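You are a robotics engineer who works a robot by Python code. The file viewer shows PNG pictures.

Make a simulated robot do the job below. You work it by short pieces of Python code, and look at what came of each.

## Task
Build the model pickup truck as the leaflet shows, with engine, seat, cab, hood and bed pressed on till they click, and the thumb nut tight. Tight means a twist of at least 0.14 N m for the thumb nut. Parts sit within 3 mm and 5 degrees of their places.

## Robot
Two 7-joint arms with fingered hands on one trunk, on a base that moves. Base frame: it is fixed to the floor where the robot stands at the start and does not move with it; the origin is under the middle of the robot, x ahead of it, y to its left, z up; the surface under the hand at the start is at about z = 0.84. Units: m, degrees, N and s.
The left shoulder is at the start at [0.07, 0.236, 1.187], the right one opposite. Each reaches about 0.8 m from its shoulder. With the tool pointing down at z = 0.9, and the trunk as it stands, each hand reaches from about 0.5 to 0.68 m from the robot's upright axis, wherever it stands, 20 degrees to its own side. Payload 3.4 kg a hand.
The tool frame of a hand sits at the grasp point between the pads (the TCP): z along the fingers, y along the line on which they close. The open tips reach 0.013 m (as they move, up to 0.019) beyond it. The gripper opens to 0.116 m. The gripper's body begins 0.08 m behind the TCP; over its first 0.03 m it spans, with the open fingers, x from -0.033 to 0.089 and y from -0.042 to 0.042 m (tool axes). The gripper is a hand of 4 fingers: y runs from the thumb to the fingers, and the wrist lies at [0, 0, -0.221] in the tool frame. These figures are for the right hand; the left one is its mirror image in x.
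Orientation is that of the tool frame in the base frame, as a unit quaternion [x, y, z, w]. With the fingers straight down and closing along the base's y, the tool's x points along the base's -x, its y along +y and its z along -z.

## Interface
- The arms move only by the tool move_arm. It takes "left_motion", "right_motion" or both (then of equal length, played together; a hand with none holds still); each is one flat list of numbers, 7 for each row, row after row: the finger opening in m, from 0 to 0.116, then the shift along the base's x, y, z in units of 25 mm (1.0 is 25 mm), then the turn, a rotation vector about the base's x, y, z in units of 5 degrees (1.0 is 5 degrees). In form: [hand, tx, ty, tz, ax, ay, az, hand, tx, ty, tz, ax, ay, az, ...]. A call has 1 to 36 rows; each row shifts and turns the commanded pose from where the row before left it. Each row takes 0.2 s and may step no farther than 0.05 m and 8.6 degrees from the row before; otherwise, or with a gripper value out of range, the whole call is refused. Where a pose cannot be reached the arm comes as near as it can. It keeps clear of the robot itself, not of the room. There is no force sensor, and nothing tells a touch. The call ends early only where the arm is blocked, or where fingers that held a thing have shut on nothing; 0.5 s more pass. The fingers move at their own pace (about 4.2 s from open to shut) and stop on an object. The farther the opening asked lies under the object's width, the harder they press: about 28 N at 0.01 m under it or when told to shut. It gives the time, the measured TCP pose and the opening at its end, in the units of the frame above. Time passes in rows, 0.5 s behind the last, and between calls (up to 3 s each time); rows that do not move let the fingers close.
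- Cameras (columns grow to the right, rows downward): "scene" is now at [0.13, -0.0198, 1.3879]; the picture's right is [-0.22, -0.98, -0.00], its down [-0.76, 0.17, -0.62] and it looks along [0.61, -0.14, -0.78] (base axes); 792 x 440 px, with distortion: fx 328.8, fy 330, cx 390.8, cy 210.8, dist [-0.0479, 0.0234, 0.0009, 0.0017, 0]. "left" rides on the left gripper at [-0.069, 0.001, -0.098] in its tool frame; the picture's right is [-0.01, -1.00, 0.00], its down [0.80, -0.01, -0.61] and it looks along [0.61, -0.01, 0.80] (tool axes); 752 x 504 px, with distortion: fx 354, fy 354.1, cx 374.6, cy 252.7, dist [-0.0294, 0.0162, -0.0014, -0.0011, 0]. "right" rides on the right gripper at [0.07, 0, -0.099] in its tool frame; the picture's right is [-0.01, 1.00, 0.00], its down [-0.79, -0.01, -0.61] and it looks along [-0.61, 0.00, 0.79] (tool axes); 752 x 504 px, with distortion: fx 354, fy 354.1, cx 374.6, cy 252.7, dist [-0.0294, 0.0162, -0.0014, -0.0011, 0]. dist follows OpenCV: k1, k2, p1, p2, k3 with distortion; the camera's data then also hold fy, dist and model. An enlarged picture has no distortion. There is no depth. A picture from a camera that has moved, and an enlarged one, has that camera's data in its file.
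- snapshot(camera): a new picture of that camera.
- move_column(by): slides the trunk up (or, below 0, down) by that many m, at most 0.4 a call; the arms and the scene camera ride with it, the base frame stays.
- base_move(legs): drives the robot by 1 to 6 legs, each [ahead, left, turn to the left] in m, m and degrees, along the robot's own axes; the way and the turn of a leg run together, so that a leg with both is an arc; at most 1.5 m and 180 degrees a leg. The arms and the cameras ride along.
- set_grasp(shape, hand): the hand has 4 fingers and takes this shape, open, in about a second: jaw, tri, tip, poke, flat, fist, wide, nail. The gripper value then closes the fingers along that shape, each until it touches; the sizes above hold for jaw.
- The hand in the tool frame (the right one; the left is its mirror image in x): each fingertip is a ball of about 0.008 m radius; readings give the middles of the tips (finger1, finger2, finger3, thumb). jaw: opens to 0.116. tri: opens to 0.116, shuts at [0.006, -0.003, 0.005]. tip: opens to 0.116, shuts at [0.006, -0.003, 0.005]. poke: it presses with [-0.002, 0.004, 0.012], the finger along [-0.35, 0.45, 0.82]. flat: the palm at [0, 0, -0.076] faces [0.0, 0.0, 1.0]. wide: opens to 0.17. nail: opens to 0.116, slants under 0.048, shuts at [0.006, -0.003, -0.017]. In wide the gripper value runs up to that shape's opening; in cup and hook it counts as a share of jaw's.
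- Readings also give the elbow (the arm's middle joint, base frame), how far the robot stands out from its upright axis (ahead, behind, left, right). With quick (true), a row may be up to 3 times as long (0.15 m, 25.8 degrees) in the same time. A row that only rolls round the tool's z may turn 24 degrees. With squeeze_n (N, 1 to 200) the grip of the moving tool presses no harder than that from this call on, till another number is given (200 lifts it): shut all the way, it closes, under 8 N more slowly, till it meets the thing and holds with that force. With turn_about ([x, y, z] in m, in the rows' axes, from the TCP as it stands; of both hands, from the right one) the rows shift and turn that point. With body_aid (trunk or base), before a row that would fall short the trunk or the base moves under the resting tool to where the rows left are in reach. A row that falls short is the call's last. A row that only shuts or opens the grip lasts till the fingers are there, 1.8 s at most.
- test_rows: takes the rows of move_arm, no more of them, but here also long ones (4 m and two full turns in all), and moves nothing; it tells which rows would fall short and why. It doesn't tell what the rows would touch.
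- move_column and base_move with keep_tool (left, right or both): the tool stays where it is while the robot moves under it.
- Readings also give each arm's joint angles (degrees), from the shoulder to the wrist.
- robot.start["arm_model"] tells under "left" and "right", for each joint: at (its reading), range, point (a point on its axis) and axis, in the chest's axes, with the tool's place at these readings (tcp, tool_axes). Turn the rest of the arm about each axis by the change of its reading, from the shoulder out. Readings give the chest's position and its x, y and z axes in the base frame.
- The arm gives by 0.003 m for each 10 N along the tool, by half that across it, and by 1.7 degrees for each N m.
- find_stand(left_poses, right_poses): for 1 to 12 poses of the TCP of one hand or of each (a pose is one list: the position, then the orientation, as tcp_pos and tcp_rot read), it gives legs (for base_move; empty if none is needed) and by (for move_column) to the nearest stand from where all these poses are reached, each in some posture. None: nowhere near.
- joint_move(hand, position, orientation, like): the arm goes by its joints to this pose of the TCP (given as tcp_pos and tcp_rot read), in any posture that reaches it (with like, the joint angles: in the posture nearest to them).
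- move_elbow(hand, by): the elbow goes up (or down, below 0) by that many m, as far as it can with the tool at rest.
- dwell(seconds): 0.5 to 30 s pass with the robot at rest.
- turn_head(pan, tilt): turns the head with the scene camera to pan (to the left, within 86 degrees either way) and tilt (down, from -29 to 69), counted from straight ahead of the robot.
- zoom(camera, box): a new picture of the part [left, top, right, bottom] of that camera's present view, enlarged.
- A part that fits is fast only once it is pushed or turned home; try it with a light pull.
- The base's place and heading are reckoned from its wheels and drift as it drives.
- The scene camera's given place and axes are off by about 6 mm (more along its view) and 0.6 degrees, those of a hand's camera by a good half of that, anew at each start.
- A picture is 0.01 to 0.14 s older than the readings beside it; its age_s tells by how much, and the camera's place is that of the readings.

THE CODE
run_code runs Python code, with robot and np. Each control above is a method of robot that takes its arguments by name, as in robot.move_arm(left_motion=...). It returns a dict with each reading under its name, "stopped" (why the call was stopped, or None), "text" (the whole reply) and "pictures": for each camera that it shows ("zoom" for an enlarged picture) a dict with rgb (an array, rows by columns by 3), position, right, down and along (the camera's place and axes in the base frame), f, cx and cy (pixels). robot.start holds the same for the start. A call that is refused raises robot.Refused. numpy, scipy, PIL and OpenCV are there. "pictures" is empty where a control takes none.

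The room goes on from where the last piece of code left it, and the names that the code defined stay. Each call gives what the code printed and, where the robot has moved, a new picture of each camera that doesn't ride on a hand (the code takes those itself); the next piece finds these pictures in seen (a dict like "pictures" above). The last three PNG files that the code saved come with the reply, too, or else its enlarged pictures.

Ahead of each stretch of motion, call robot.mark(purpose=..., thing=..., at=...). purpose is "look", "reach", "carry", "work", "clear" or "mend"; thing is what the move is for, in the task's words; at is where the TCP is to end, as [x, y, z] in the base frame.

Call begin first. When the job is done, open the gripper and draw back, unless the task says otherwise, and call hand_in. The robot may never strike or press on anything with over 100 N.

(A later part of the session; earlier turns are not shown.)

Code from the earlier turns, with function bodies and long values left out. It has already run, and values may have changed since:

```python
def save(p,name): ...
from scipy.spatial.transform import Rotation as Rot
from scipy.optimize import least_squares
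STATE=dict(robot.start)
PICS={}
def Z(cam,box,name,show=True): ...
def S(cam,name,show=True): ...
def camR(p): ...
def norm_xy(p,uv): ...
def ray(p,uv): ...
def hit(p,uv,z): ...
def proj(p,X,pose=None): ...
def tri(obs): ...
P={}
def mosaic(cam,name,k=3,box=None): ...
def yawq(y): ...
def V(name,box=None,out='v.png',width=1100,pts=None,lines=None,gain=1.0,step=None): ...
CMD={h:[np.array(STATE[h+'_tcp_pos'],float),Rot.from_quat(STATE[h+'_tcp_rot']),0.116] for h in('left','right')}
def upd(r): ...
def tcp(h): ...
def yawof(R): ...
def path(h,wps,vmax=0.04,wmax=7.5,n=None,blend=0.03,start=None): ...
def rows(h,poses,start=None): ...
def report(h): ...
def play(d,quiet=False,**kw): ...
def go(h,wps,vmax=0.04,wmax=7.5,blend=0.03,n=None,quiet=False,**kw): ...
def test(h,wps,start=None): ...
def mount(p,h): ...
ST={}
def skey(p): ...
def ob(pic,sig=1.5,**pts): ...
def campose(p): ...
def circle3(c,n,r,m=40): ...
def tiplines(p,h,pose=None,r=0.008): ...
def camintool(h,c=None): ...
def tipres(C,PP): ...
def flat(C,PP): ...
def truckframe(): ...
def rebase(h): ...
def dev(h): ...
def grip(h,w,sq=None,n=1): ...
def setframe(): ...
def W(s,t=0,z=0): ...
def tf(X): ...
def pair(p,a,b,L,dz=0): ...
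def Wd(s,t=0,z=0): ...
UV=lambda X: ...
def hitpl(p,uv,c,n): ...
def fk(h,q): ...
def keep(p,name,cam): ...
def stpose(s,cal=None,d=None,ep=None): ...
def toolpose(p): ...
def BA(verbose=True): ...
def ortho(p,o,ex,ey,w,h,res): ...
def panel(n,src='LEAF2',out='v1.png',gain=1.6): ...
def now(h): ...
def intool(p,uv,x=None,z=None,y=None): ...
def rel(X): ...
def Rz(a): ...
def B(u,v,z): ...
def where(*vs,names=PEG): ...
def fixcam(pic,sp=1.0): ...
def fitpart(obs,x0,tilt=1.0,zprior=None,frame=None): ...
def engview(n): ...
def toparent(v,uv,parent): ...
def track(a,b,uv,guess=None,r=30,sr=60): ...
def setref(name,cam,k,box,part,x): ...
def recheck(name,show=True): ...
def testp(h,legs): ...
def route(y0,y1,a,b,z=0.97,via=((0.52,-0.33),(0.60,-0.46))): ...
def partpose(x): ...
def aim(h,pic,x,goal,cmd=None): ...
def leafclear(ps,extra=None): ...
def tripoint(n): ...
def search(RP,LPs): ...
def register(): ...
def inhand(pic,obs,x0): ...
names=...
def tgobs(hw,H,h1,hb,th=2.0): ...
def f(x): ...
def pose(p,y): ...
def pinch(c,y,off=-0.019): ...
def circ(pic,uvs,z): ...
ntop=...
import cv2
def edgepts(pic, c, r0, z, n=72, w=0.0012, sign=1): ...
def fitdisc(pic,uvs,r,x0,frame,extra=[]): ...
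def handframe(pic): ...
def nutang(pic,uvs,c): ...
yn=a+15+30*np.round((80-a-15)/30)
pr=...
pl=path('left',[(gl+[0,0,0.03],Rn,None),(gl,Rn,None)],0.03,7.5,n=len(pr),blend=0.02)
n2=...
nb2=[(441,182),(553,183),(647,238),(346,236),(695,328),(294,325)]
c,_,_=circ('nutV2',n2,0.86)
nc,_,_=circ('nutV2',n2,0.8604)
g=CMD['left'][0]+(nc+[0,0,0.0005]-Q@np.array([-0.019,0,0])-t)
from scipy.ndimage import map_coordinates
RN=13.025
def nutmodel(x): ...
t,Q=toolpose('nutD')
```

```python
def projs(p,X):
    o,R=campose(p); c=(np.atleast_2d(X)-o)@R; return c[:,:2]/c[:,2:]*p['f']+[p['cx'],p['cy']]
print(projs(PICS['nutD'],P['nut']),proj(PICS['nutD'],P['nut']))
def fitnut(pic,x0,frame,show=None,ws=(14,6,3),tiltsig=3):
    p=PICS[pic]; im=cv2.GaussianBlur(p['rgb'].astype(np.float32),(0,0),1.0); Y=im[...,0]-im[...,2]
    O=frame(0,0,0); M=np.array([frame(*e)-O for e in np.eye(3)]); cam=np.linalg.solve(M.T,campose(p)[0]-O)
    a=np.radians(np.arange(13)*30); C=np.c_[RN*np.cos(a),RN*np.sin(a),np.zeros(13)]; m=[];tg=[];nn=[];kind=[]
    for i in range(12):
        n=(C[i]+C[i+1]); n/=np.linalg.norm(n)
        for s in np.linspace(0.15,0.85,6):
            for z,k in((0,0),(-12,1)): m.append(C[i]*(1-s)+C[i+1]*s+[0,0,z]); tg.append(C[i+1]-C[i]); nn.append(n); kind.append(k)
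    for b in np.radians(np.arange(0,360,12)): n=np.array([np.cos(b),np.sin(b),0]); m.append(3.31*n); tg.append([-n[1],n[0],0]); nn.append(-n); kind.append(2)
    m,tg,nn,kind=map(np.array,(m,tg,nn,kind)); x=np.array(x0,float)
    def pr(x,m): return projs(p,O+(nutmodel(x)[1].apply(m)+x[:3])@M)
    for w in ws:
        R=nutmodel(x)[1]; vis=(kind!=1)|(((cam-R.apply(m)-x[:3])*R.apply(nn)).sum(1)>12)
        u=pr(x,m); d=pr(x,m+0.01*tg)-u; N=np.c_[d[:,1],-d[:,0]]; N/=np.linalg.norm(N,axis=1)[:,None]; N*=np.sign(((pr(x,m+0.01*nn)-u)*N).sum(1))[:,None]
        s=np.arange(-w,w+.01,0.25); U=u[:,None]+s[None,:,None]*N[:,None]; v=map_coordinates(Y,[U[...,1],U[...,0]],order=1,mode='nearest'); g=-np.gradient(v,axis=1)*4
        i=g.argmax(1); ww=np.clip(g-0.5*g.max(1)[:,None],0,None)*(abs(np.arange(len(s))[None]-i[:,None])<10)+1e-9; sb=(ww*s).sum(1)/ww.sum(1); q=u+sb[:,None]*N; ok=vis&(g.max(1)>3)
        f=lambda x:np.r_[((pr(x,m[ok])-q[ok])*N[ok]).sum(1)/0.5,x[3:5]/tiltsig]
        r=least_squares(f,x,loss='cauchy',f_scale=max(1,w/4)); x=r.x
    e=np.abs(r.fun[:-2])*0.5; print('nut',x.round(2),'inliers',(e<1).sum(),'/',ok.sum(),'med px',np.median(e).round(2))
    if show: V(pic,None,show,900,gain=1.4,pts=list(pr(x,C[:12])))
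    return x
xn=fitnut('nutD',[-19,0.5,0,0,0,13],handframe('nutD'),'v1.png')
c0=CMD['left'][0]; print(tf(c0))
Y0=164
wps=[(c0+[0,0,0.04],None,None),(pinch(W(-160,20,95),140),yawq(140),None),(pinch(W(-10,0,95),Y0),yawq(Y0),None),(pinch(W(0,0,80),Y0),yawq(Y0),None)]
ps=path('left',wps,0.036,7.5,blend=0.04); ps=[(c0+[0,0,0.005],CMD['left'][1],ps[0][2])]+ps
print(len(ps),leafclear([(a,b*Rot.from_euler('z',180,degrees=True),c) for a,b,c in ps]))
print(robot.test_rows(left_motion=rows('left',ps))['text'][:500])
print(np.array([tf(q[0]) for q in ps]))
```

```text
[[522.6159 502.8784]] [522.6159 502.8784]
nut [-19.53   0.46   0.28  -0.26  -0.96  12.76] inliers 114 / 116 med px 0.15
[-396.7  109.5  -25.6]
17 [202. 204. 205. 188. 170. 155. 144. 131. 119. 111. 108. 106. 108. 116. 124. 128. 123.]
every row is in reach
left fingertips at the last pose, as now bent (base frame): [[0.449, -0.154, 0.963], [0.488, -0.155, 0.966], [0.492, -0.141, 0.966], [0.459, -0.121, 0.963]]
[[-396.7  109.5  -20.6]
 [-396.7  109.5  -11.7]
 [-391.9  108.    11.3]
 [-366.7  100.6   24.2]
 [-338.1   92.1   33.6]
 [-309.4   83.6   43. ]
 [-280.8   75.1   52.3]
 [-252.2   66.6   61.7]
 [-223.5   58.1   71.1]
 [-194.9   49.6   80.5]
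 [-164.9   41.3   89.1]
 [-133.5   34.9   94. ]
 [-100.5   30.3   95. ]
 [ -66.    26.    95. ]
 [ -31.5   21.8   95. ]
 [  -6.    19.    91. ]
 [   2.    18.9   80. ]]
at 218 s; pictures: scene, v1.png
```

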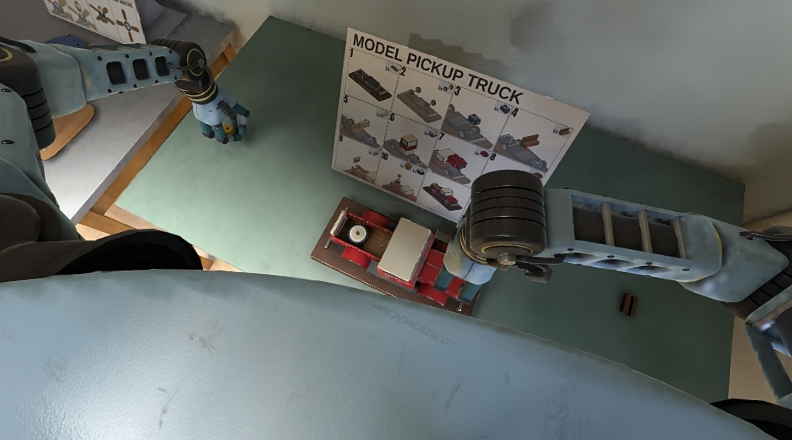

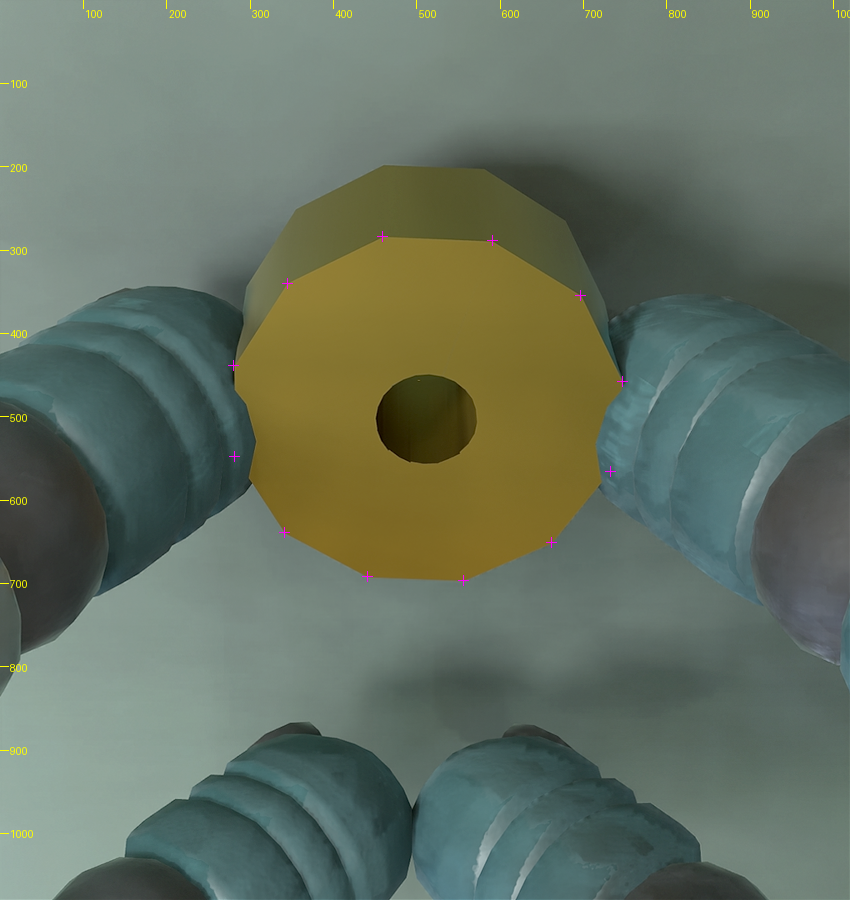

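```python
robot.mark(purpose='carry',thing='thumb nut',at=list(map(float,pinch(W(0,0,53),Y0))))
wps=[(c0+[0,0,0.04],None,None),(pinch(W(-160,20,92),140),yawq(140),None),(pinch(W(0,0,90),Y0),yawq(Y0),None)]
ps=path('left',wps,0.034,7.5,blend=0.04); ps=[(c0+[0,0,0.005],CMD['left'][1],ps[0][2])]+ps
r=play({'left':ps}); print(r['text'])
dev('left')
mosaic('left','nutE',4,[230,20,530,290]); t,Q=toolpose('nutE'); print(tf(t))
xn=fitnut('nutE',xn,handframe('nutE'))
V('nutE',None,'v1.png',1000,gain=1.5,pts=[proj(PICS['nutE'],P[n]) for n in names])
mosaic('right','rv1',6,[320,330,430,470]); V('rv1',None,'v2.png',900,gain=1.4,pts=[proj(PICS['rv1'],P[n]) for n in names])
```

```text
left tcp [ 0.4711 -0.1439  0.9763] yaw -196.21 err mm [-1.2 -1.3 -0.7] deg [-0.11  0.02 -0.21] w 0.02 stopped None t 223.1
time_s: 223.1
left_tcp_pos: [0.4711, -0.1439, 0.9763]
left_tcp_rot: [0.99, -0.141, 0.0, 0.001]
left_gripper_width: 0.02
left_shape: tri
left_fingertips: [[-0.0187, 0.0169, 0.0036], [0.0193, 0.0071, 0.0006], [0.0194, -0.0073, 0.0006], [-0.0179, -0.0192, 0.0045]]
left_joint angles: [76.1, 48.8, -107.4, 133.7, -116.6, 76.9, 163.4]
left_elbow: [0.4429, 0.1501, 1.2791]
right_tcp_pos: [0.4222, -0.3259, 1.0061]
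right_tcp_rot: [-0.644, 0.765, 0.001, 0.003]
right_gripper_width: 0.0494
right_shape: jaw
right_fingertips: [[0.0195, 0.0322, 0.0044], [-0.0194, 0.033, 0.0047], [-0.0192, -0.0327, 0.0037], [0.0187, -0.0329, 0.0052]]
right_joint angles: [50.9, 31.0, -84.8, 135.2, -125.2, 101.7, 108.7]
right_elbow: [0.439, -0.6249, 1.1807]
left joints allow a turn about the tool's z of: [350.0, -10.0]
trunk travel left (down, up): [-0.843, 0.097]
robot x, y, heading: [0.176, -0.2757, -0.3]
stands out: [0.352, 0.263, 0.492, 0.411]
chest position: [0.1815, -0.2741, 1.3365]
chest axes: [[1.0, -0.0015, -0.0021], [0.0015, 1.0, -0.0004], [0.0021, 0.0004, 1.0]]
head pan, tilt: [15.0, 68.8]
left at [ 0.4715 -0.1434  0.9765] dev mm [-0.85 -0.88 -0.54] deg [-0.03 -0.02 -0.05]
[ 2.5 18.5 89.6]
nut [-19.54   0.13   0.29   0.4   -0.9   12.65] inliers 102 / 106 med px 0.1
at 223 s; pictures: scene, v1.png, v2.png
```

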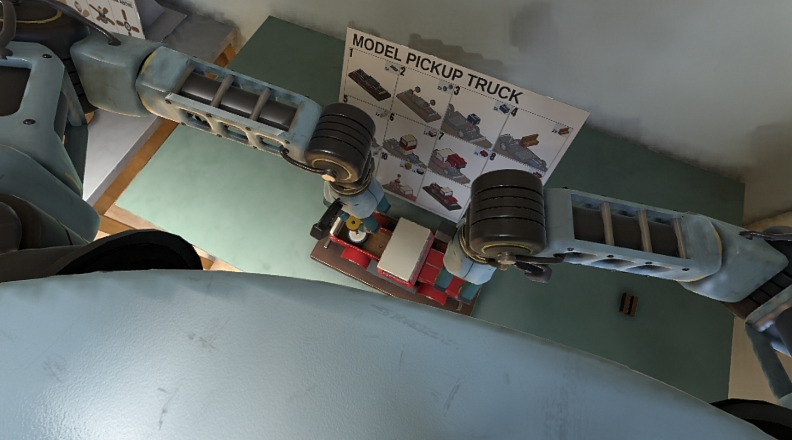

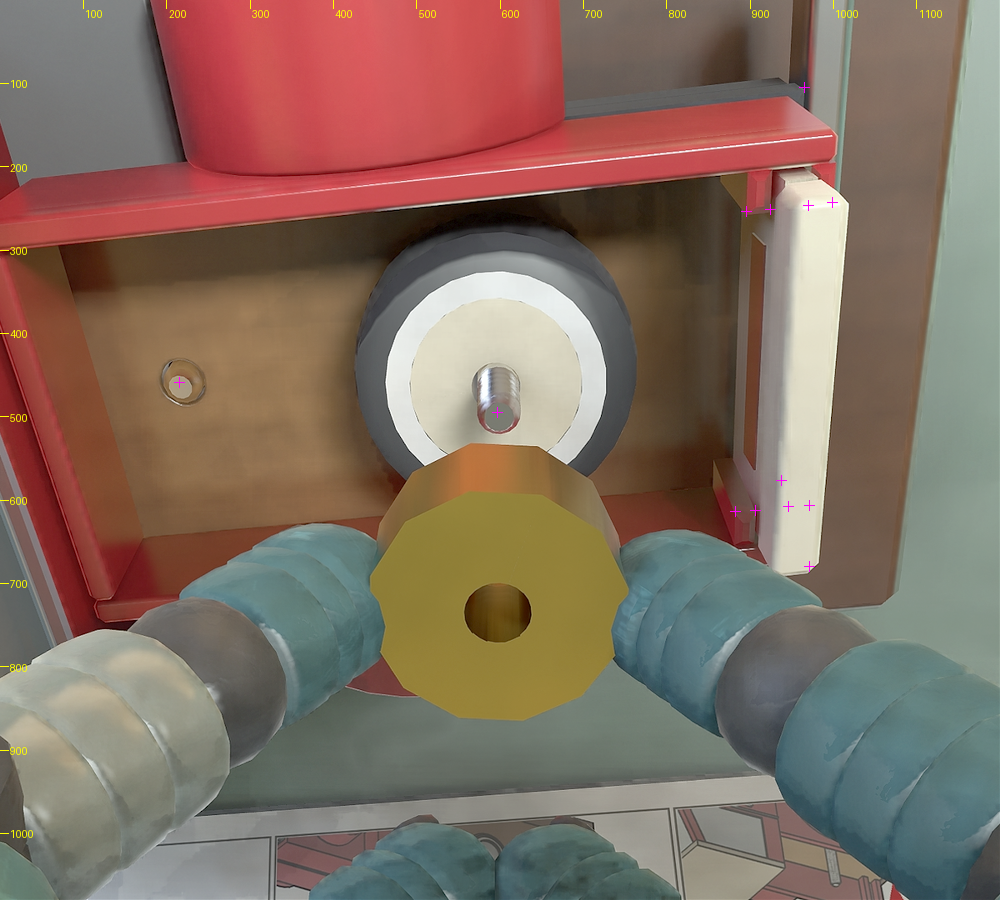

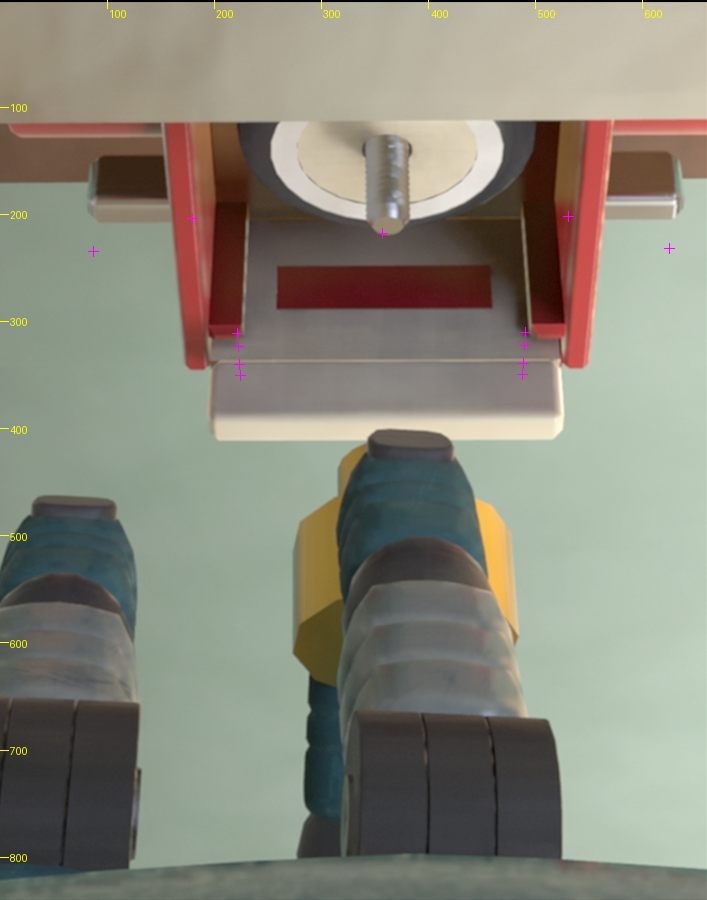

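```python
V('nutE',[540,420,660,540],'v1.png',600,gain=1.2)
V('nutE',[170,415,270,500],'v2.png',600,gain=1.4)
V('nutE',[840,180,960,680],'v3.png',300,gain=1.6,pts=[proj(PICS['nutE'],P[n]) for n in ('fFrontN','fFrontF')])
from PIL import Image
im=PICS['nutE']['rgb']; a=Image.fromarray(im[200:280,860:960]).resize((600,480),Image.BICUBIC); b=Image.fromarray(np.clip(im[585:665,845:945]*2.0,0,255).astype(np.uint8)).resize((600,480),Image.BICUBIC)
o=Image.new('RGB',(1200,480)); o.paste(a,(0,0)); o.paste(b,(600,0)); o.save('v3.png')
```

```text
at 223 s; pictures: v1.png, v2.png, v3.png
```

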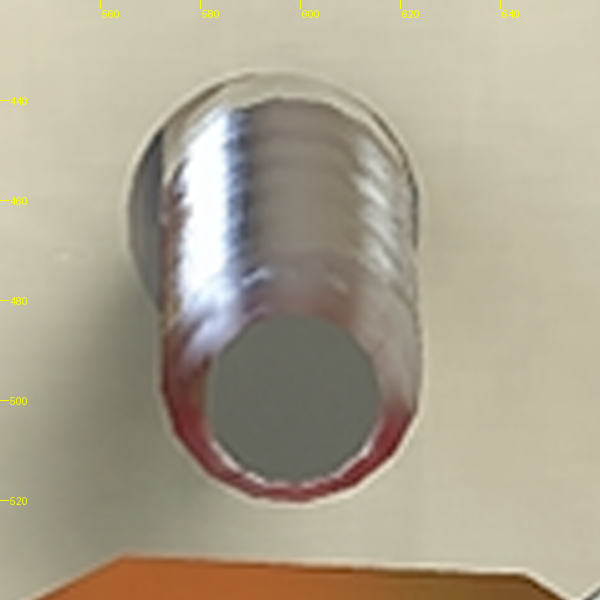

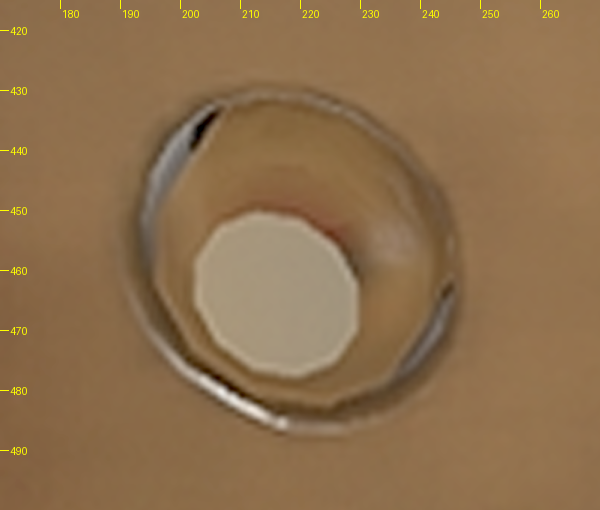

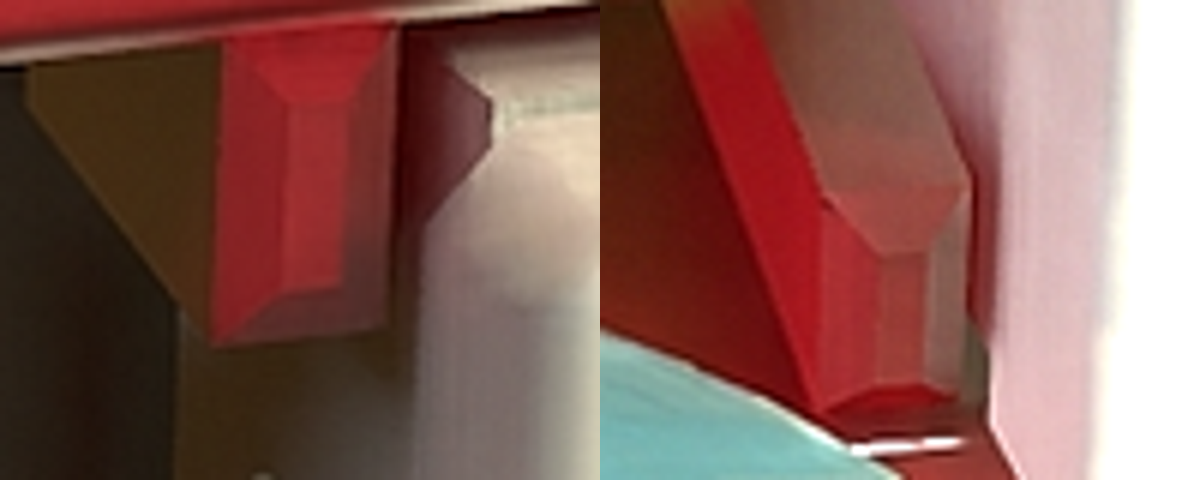

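```python
ob('v1',sig=3,stud=(293,398)); ob('v2',sig=5,bed=(277,294))
cv=lambda u,v,x0,y0:(x0+(u+.5)/6-.5,y0+(v+.5)/6-.5)
ob('nutE',sig=0.7,fFrontN=cv(210,347,860,200),fRearN=cv(386,327,860,200),fFrontF=cv(220,194,845,585),fRearF=cv(370,180,845,585))
fixcam('nutE')
def nutworld(pic,x):
    fr=handframe(pic); R=nutmodel(x)[1]; a=fr(*x[:3]); b=fr(*(x[:3]+R.apply([0,0,-22]))); d=fr(*R.apply([1,0,0]))-fr(0,0,0)
    print('nut top',np.round(tfx(a),2),'bottom',np.round(tfx(b),2),'corner angle',round(np.degrees(np.arctan2(d[1],d[0])),2)); return a,b
def tfx(X):
    O=W(0,0,0); return np.array([(X-O)@(W(*e)-O) for e in np.eye(3)])*1e6
a,b=nutworld('nutE',xn)
print('stud seen',tfx(hit(PICS['v1'],(293,398),P['stud'][2])))
c=W(0,0,22.7)
for it in range(2):
    e=edgepts('nutE',c,0.01592,c[2],w=0.0012); e=np.array([u for u in e if u[1]<530]); c,r_,res=circ('nutE',e,c[2])
print('wheel',tfx(c),r_,np.abs(res).max()); xWh=fitdisc('nutE',e,0.015925,np.r_[tfx(c),0,0],W)
t,Q=toolpose('nutE'); print('tool z axis',Q[:,2])
```

```text
cam fix [-0.37  0.04  0.04] [ 0.04  0.01 -0.05] max res 1.7 tool [ 2.5 18.1 89.6]
nut top [ 0.28 -1.33 89.93] bottom [ 0.16 -0.96 67.93] corner angle -3.46
stud seen [-0.3797 -0.0715 33.8   ]
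wheel [-0.0417 -0.2631 22.7   ] 0.015883735621485276 0.06
disc [-0.03 -0.13 22.29 -0.2   0.06] +- [0.01 0.04 0.12 0.38 0.23] rms mm 0.029
tool z axis [ 0.0002  0.0003 -1.    ]
at 223 s; pictures: none, as the robot has not moved
```

```python
x_=fitnut('nutC',[-19.6,-0.3,-11,0,0,15],handframe('nutC'))
P['stud']=W(-0.3,-0.1,33.8); SA=np.array([-0.3,-0.1])
g=CMD['left'][0]+(W(-0.3,-0.1,36.5)-(b+np.r_[(a-b)[:2]*0.5,0]))
go('left',[(g,None,None)],vmax=0.01)
dev('left')
mosaic('left','nutF',4,[200,20,560,290]); t,Q=toolpose('nutF'); print(tf(t))
xn=fitnut('nutF',xn,handframe('nutF'))
V('nutF',None,'v1.png',1100,gain=1.5,pts=[proj(PICS['nutF'],P[n]) for n in names])
def tiles(pic,ns,out='v2.png',h=40,k=6,gain=1.7):
    p=PICS[pic]; o=Image.new('RGB',(2*h*k*len(ns),2*h*k)); org=[]
    for i,n in enumerate(ns):
        u,v=np.round(proj(p,P[n])).astype(int); org.append((u-h,v-h)); a=Image.fromarray(np.clip(p['rgb']*gain,0,255).astype(np.uint8)).crop((u-h,v-h,u+h,v+h)).resize((2*h*k,2*h*k),Image.BICUBIC); o.paste(a,(2*h*k*i,0))
    o.save(out); return lambda u,v:(org[int(u//(2*h*k))][0]+(u%(2*h*k)+.5)/k-.5,org[int(u//(2*h*k))][1]+(v+.5)/k-.5)
T_=tiles('nutF',['fFrontN','fFrontF','bed'],k=5)
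```

```text
nut [-19.7   -0.34 -11.    -0.13   0.08  14.92] inliers 127 / 127 med px 0.14
left tcp [ 0.4727 -0.1434  0.9453] yaw -196.21 err mm [-0.7 -1.2 -0.3] deg [-0.1   0.13 -0.21] w 0.02 stopped None t 224.6
left at [ 0.4731 -0.1427  0.9454] dev mm [-0.35 -0.5  -0.19] deg [ 0.05  0.02 -0.06]
[ 1.3 19.9 58.5]
nut [-19.53   0.13   0.25   0.42  -0.99  12.67] inliers 85 / 90 med px 0.12
at 225 s; pictures: scene, v1.png, v2.png
```

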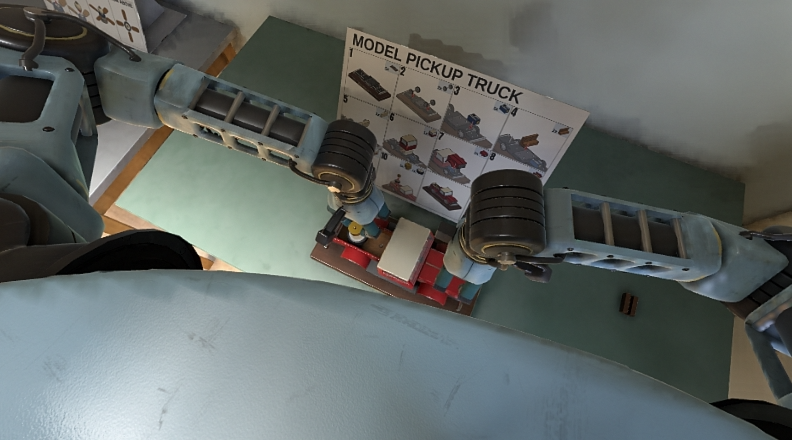

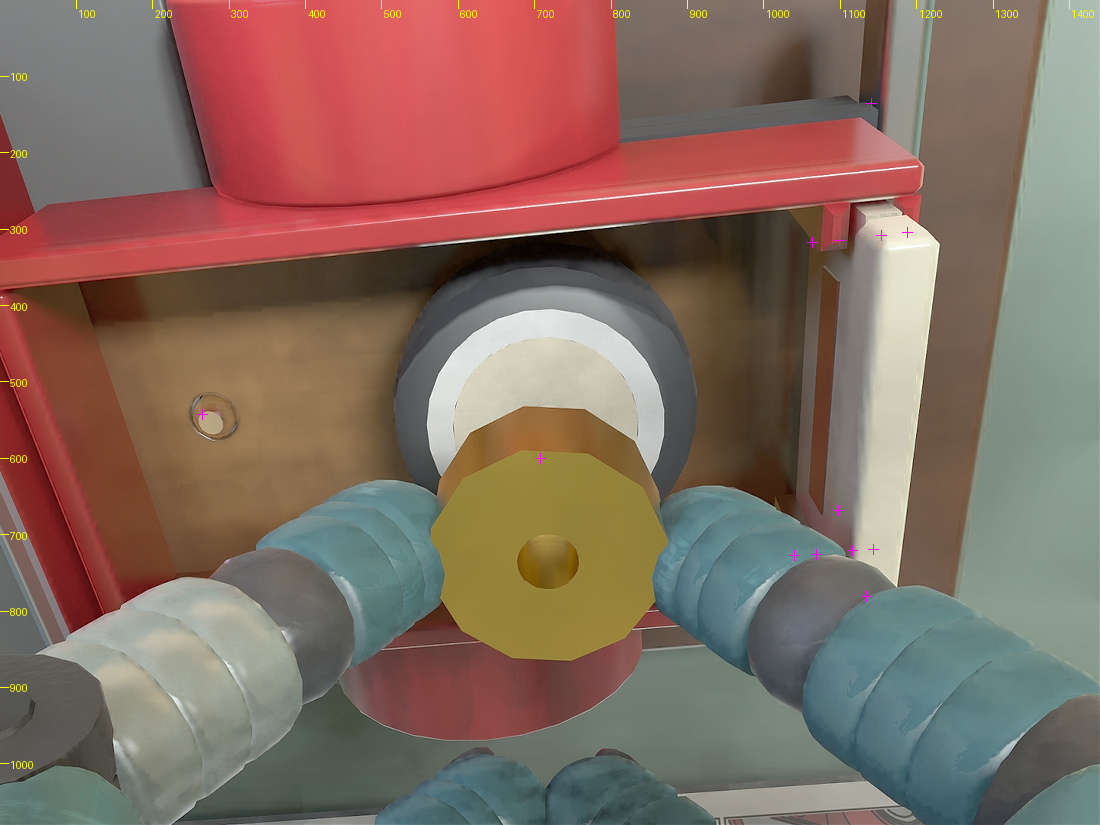

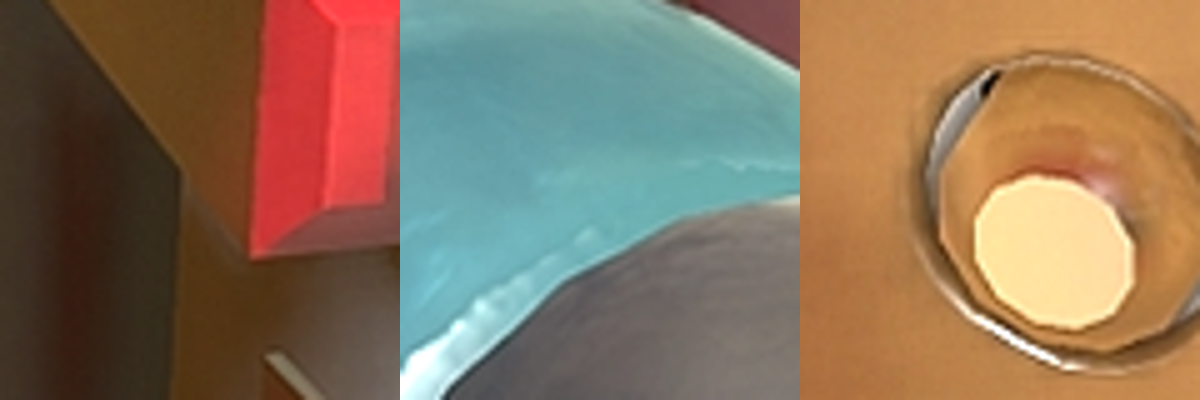

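```python
ob('nutF',sig=0.7,fFrontN=T_(249,259),bed=T_(1055,251)); fixcam('nutF')
a,b=nutworld('nutF',xn)
def wheelc(pic,z=22.5,w0=0.0025):
    c=W(-0.04,-0.2,z); p=PICS[pic]; o=campose(p)[0]; d0=(o-c)[:2]; d0/=np.linalg.norm(d0)
    for it in range(3):
        e=edgepts(pic,c,0.01592,c[2],w=w0 if it==0 else 0.0007,n=120); X=np.array([hit(p,u,c[2]) for u in e]); X=X[((X-c)[:,:2]@d0)>-0.002]
        s=least_squares(lambda x:(np.linalg.norm(X[:,:2]-x[:2],axis=1)-(x[2] if it==2 else 0.01591))*1e4,np.r_[c[:2],0.0159],loss='cauchy',x_scale=1e-3,f_scale=3 if it==0 else 0.6); c=np.r_[s.x[:2],c[2]]
    print('wheel',tfx(c).round(2),'dia',round(s.x[2]*2e3,2),'med',np.median(abs(s.fun)).round(2)/10); return c,s.x[2]
wE=wheelc('nutE'); wF=wheelc('nutF')
mosaic('right','rv2',6,[330,335,430,435]); V('rv2',None,'v2.png',700,gain=1.4)
mosaic('scene','sN2',6,[330,205,385,255]); V('sN2',None,'v1.png',800,gain=1.4)
```

```text
cam fix [-1.09 -0.66 -0.19] [ 0.    0.03 -0.05] max res 0.8 tool [ 2.2 18.9 58.2]
nut top [-0.01 -0.47 58.51] bottom [-0.15 -0.1  36.51] corner angle -3.44
wheel [-0.04 -0.19 22.5 ] dia 31.8 med 0.019
code131:9: RuntimeWarning: invalid value encountered in divide
  v=map_coordinates(g,[uv[:,1],uv[:,0]],order=1); d=-sign*np.gradient(v); i=np.argmax(d); m=(abs(np.arange(81)-i)<8)&(d>0.5*d[i]); out.append((uv[m]*d[m,None]).sum(0)/d[m].sum())
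wheel [-0.06 -0.26 22.5 ] dia 31.76 med 0.020999999999999998
at 225 s; pictures: v2.png, v1.png
```

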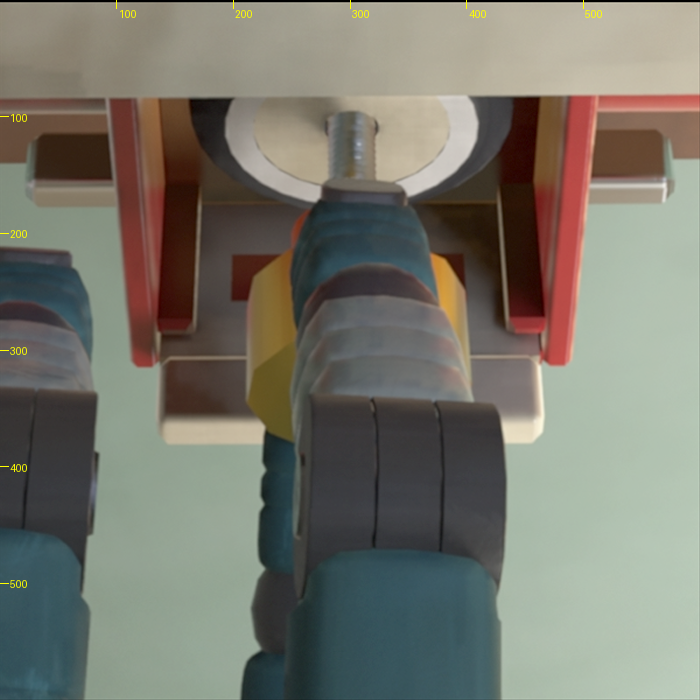

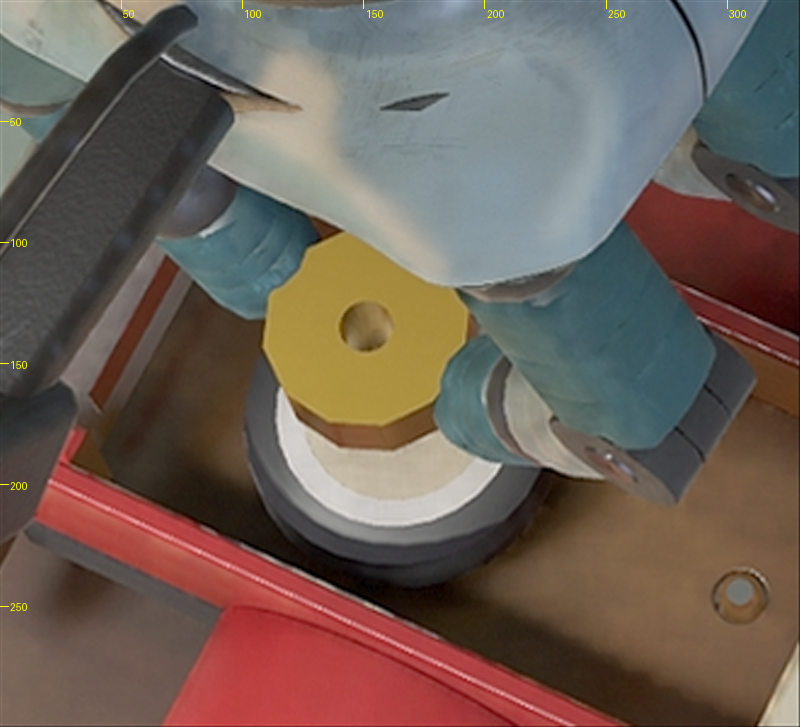

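```python
import warnings; warnings.filterwarnings('ignore')
c0=CMD['left'][0]; R=CMD['left'][1]; w=CMD['left'][2]
play({'left':[(c0+Wd(-0.15,0.05,-dz),R,w) for dz in (1.5,3,4.5,5.7)]})
dev('left'); print(STATE['left_fingertips'])
def look(name,x,show=True):
    mosaic('left',name,4,[200,20,560,290]); x=fitnut(name,x,handframe(name))
    if show: V(name,None,'v1.png',900,gain=1.5,pts=[proj(PICS[name],P[n]) for n in names])
    return x
xn=look('nutG',xn); T_=tiles('nutG',['fFrontN','bed'],k=5)
```

```text
left tcp [ 0.4731 -0.1442  0.9397] yaw -196.21 err mm [-0.4 -2.1 -0.2] deg [-0.1   0.13 -0.21] w 0.02 stopped None t 225.8
left at [ 0.4737 -0.143   0.9396] dev mm [ 0.16 -0.88 -0.26] deg [ 0.05 -0.02 -0.04]
[[-0.0187, 0.0169, 0.0036], [0.0193, 0.0071, 0.0006], [0.0194, -0.0073, 0.0006], [-0.0179, -0.0192, 0.0045]]
nut [-19.53   0.13   0.25   0.43  -1.03  12.69] inliers 107 / 109 med px 0.14
at 226 s; pictures: scene, v1.png, v2.png
```

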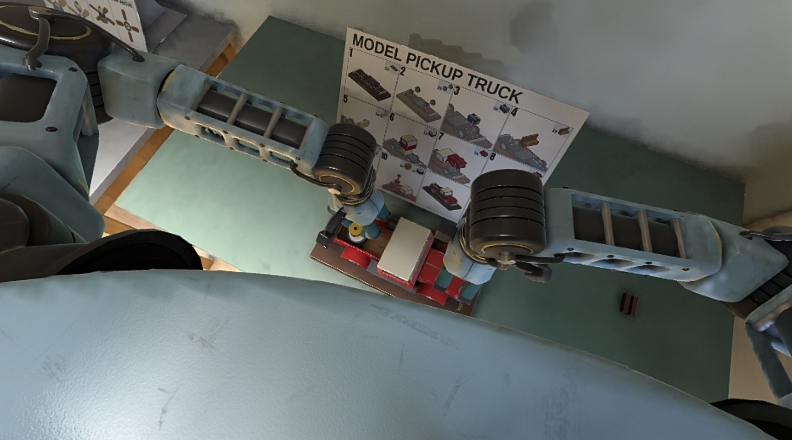

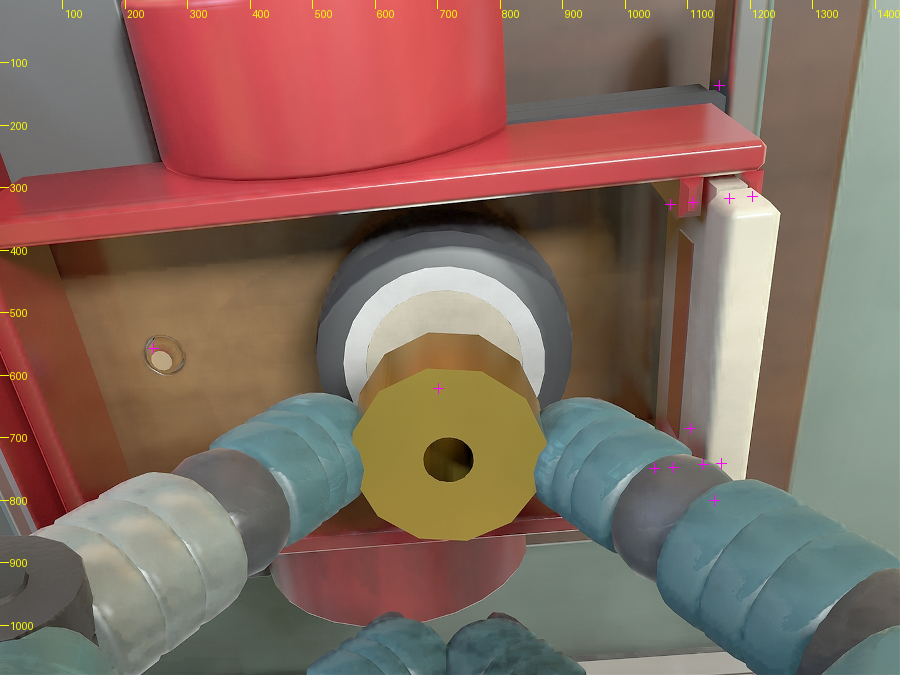

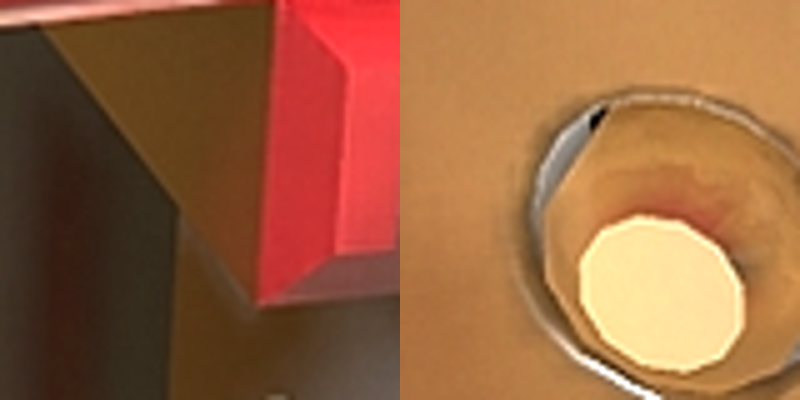

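```python
ob('nutG',sig=0.7,fFrontN=T_(256,305),bed=T_(663,293)); fixcam('nutG'); nutworld('nutG',xn); wheelc('nutG')
def fixwheel(pic):
    s=ST[skey(PICS[pic])]
    import io,contextlib
    for it in range(3):
        with contextlib.redirect_stdout(io.StringIO()): c,r_=wheelc(pic,w0=0.003 if it==0 else 0.001)
        o=campose(PICS[pic])[0]; seen_=o+(c-o)*(0.01589/r_); s['d']=s['d']+np.r_[W(-0.05,-0.23,22.5)-seen_,0,0,0]
    print('tool by wheel',tfx(toolpose(pic)[0]).round(2))
fixwheel('nutG')
c0=CMD['left'][0]
play({'left':[(c0+Wd(0,0,-dz),R,w) for dz in (1.2,2.5)]})
dev('left'); print(STATE['left_fingertips'])
xn=look('nutH',xn,show=False); fixwheel('nutH'); nutworld('nutH',xn)
```

```text
cam fix [-1.71 -0.57 -0.51] [ 0.02  0.05 -0.09] max res 1.4 tool [ 1.8 19.  51.9]
nut top [-0.41 -0.45 52.19] bottom [-0.55 -0.05 30.2 ] corner angle -3.45
wheel [-0.06 -0.24 22.5 ] dia 31.76 med 0.019
tool by wheel [ 1.83 18.93 52.  ]
left tcp [ 0.4728 -0.1435  0.938 ] yaw -196.21 err mm [-0.7 -1.4  0.6] deg [-0.11  0.02 -0.21] w 0.02 stopped None t 226.5
left at [ 0.4726 -0.1423  0.9374] dev mm [-0.92 -0.25 -0.  ] deg [-0.05  0.07 -0.03]
[[-0.0187, 0.0169, 0.0036], [0.0193, 0.0071, 0.0006], [0.0194, -0.0073, 0.0006], [-0.0179, -0.0192, 0.0045]]
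nut [-19.53   0.13   0.24   0.41  -0.99  12.58] inliers 109 / 111 med px 0.12
tool by wheel [ 1.65 19.27 50.03]
nut top [-0.55 -0.13 50.29] bottom [-0.64  0.24 28.29] corner angle -3.44
at 227 s; pictures: scene, 1612_zoom.png, 1613_zoom.png, 1614_zoom.png
```

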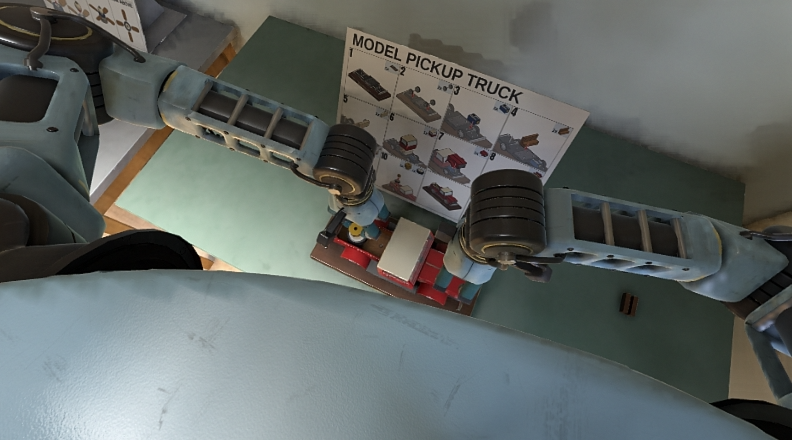

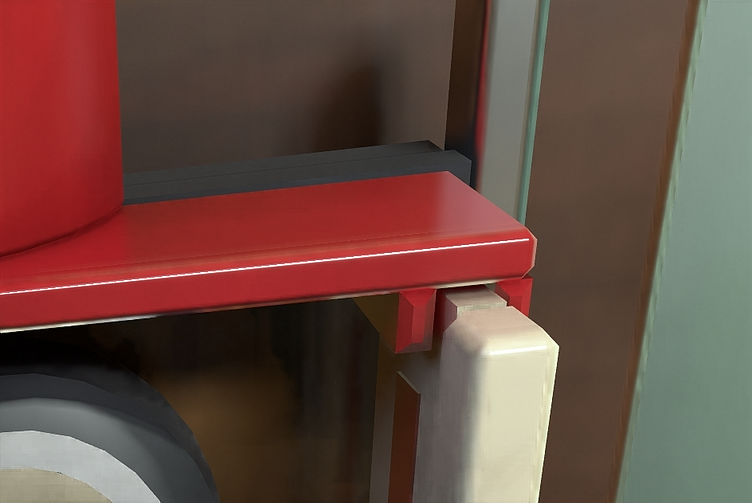

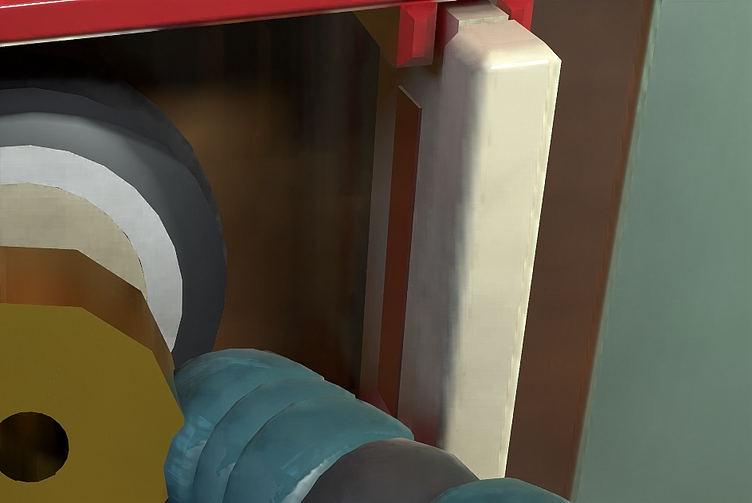

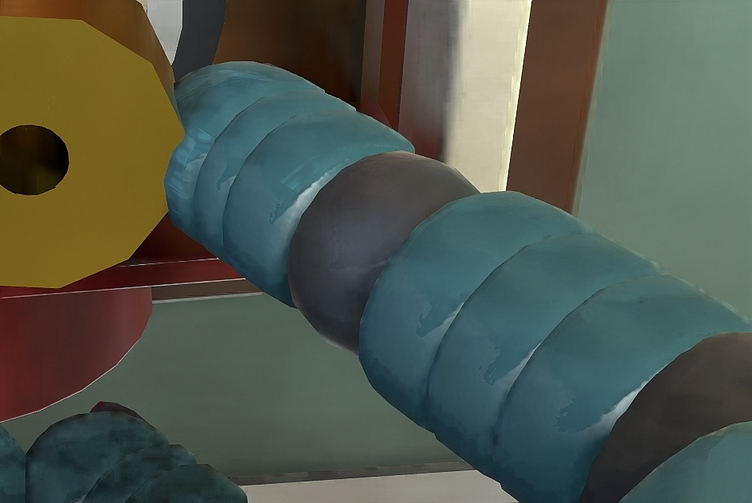

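```python
c0=CMD['left'][0]
play({'left':[(c0+Wd(0.15,-0.15,-dz),R,w) for dz in (1.0,2.0)]})
dev('left'); print(STATE['left_fingertips'])
xn=look('nutI',xn); fixwheel('nutI'); nutworld('nutI',xn)
```

```text
left tcp [ 0.4709 -0.1426  0.9349] yaw -196.21 err mm [-2.4 -0.4 -0.5] deg [-0.11  0.02 -0.21] w 0.02 stopped None t 227.2
left at [ 0.4721 -0.1421  0.9357] dev mm [-1.22  0.08  0.32] deg [-0.   -0.07 -0.  ]
[[-0.0187, 0.0169, 0.0036], [0.0193, 0.0071, 0.0006], [0.0194, -0.0073, 0.0006], [-0.0179, -0.0192, 0.0045]]
nut [-19.53   0.13   0.24   0.42  -1.    12.67] inliers 111 / 113 med px 0.12
tool by wheel [ 1.87 18.7  48.05]
nut top [-0.32 -0.71 48.27] bottom [-0.44 -0.29 26.28] corner angle -3.33
at 227 s; pictures: scene, v1.png
```

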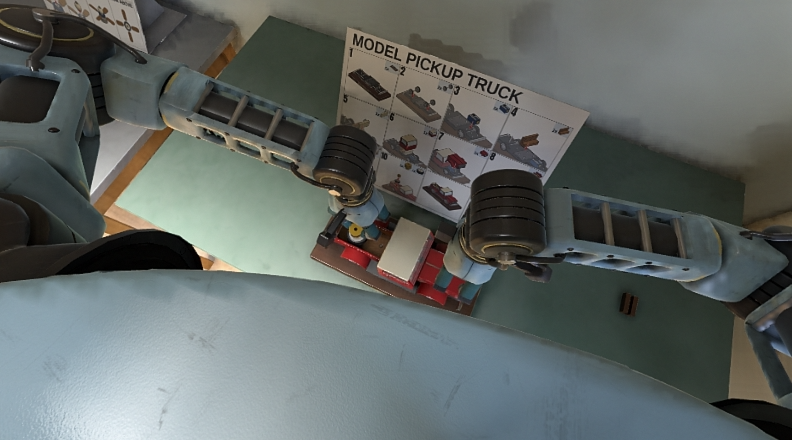

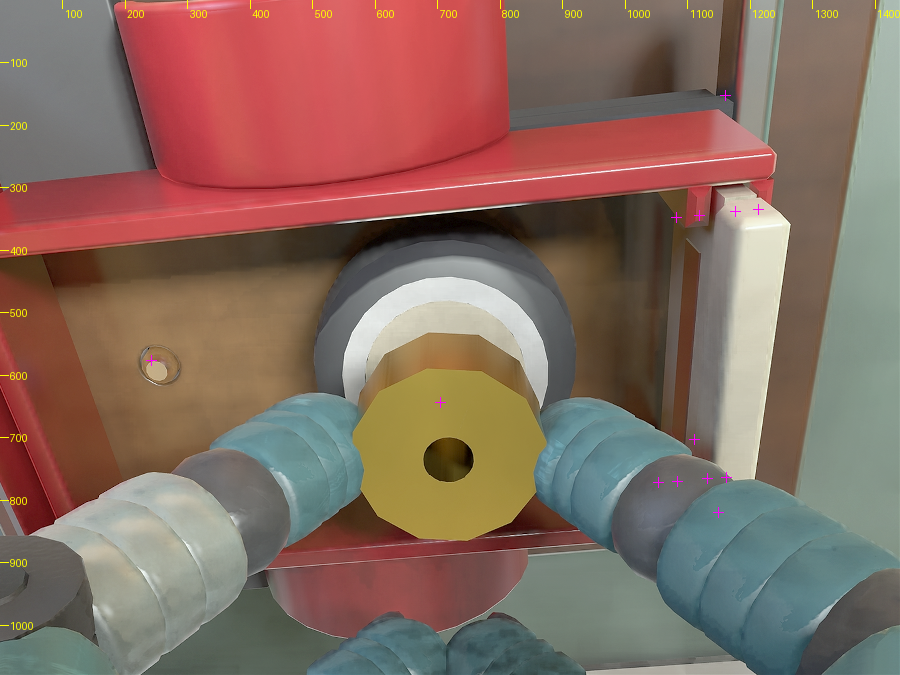

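```python
c0=CMD['left'][0]
play({'left':[(c0+Wd(0.05,0.1,-dz),R,w) for dz in (0.8,1.6)]})
dev('left'); print(STATE['left_fingertips'])
xn=look('nutJ',xn); fixwheel('nutJ'); nutworld('nutJ',xn)
```

```text
left tcp [ 0.4732 -0.1426  0.9343] yaw -196.21 err mm [-0.2 -0.3  0.5] deg [-0.11  0.02 -0.21] w 0.02 stopped None t 227.8
left at [ 0.4737 -0.1422  0.9346] dev mm [0.25 0.06 0.81] deg [-0.13 -0.01  0.04]
[[-0.0187, 0.0169, 0.0036], [0.0193, 0.0071, 0.0006], [0.0194, -0.0073, 0.0006], [-0.0179, -0.0192, 0.0045]]
nut [-19.37   0.09   0.43  -0.     0.01  12.52] inliers 109 / 111 med px 0.13
tool by wheel [ 1.7  19.13 46.77]
nut top [-0.43 -0.12 47.19] bottom [-0.38 -0.12 25.19] corner angle -3.44
at 228 s; pictures: scene, v1.png
```

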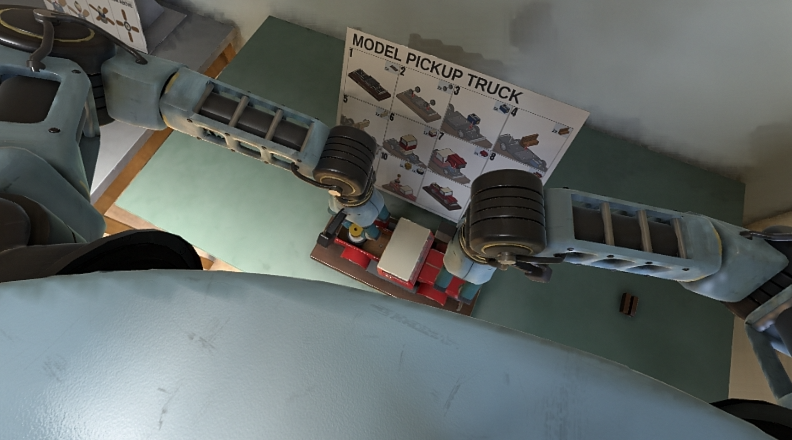

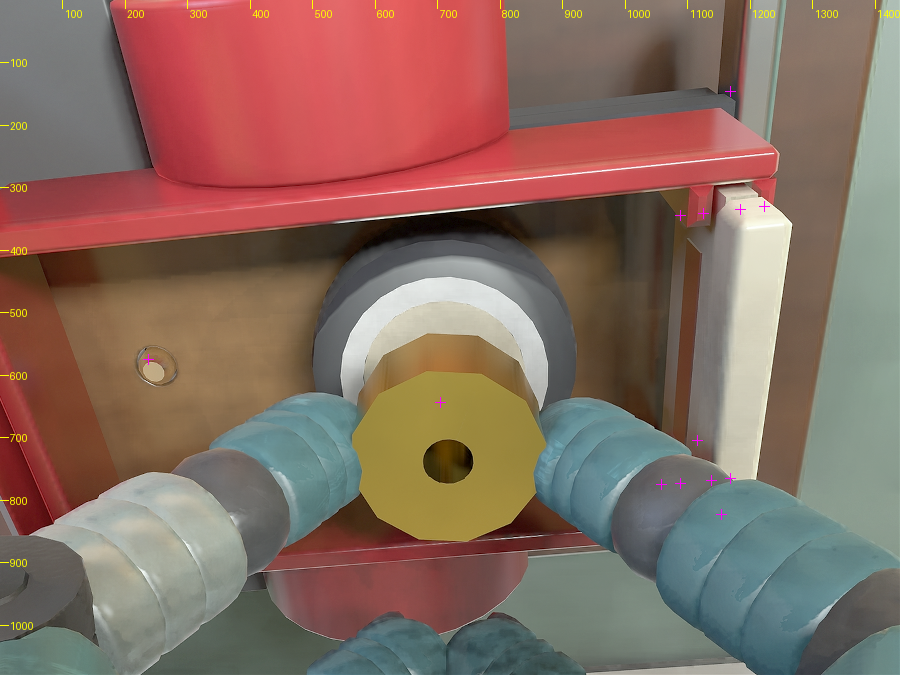

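```python
OFF=np.array([-0.0194,-0.0001,0])
def arc(deg,dz=0,step=8.4,w=None,shift=np.zeros(3),ease=True):
    c0,R0,w0=CMD['left']; pv=c0+R0.apply(OFF); n=int(np.ceil(abs(deg)/step+(1.0 if ease else 0))); k=np.ones(n)
    if ease and n>=3: k[0]=k[-1]=0.5
    out=[]
    for s in np.cumsum(k)/k.sum():
        R=Rz(deg*s)*R0; out.append((pv+np.array(shift)*s+[0,0,dz*s/1e3]-R.apply(OFF),R,w0 if w is None else w))
    return out
ps=arc(-180,-0.6)
tx=robot.test_rows(left_motion=rows('left',ps))['text']; print(len(ps),tx[:300]); assert tx.startswith('every row')
robot.mark(purpose='work',thing='thumb nut',at=list(map(float,ps[-1][0])))
r=play({'left':ps}); dev('left'); print(STATE['left_fingertips'],STATE['left_joint angles'])
xn=look('nutK',xn); fixwheel('nutK'); nutworld('nutK',xn)
mosaic('scene','sN3',6,[315,195,395,265]); V('sN3',None,'v2.png',800,gain=1.4)
mosaic('right','rv3',6,[320,335,450,435]); V('rv3',None,'v3.png',800,gain=1.4)
```

```text
23 every row is in reach
left fingertips at the last pose, as now bent (base frame): [[0.458, -0.121, 0.93], [0.419, -0.12, 0.933], [0.415, -0.135, 0.933], [0.448, -0.155, 0.93]]
left tcp [ 0.4338 -0.1325  0.9337] yaw -15.74 err mm [-2.4 -1.1  0.5] deg [0.02 0.11 0.26] w 0.0188 stopped None t 233.0
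left at [ 0.4341 -0.1317  0.9337] dev mm [-2.06 -0.35  0.53] deg [-0.08  0.19  0.25]
[[-0.0192, 0.0184, 0.0051], [0.0193, 0.0071, 0.0006], [0.0194, -0.0073, 0.0006], [-0.0179, -0.0192, 0.0045]] [83.7, 44.7, -127.1, 135.0, -125.0, 65.7, -6.2]
nut [-18.99  -0.23   0.32  -0.15   0.15  13.61] inliers 113 / 115 med px 0.15
tool by wheel [ -2.08 -19.24  46.5 ]
nut top [-0.39 -0.33 46.76] bottom [-0.39 -0.33 24.76] corner angle 177.86
at 233 s; pictures: scene, v1.png, v2.png, v3.png
```

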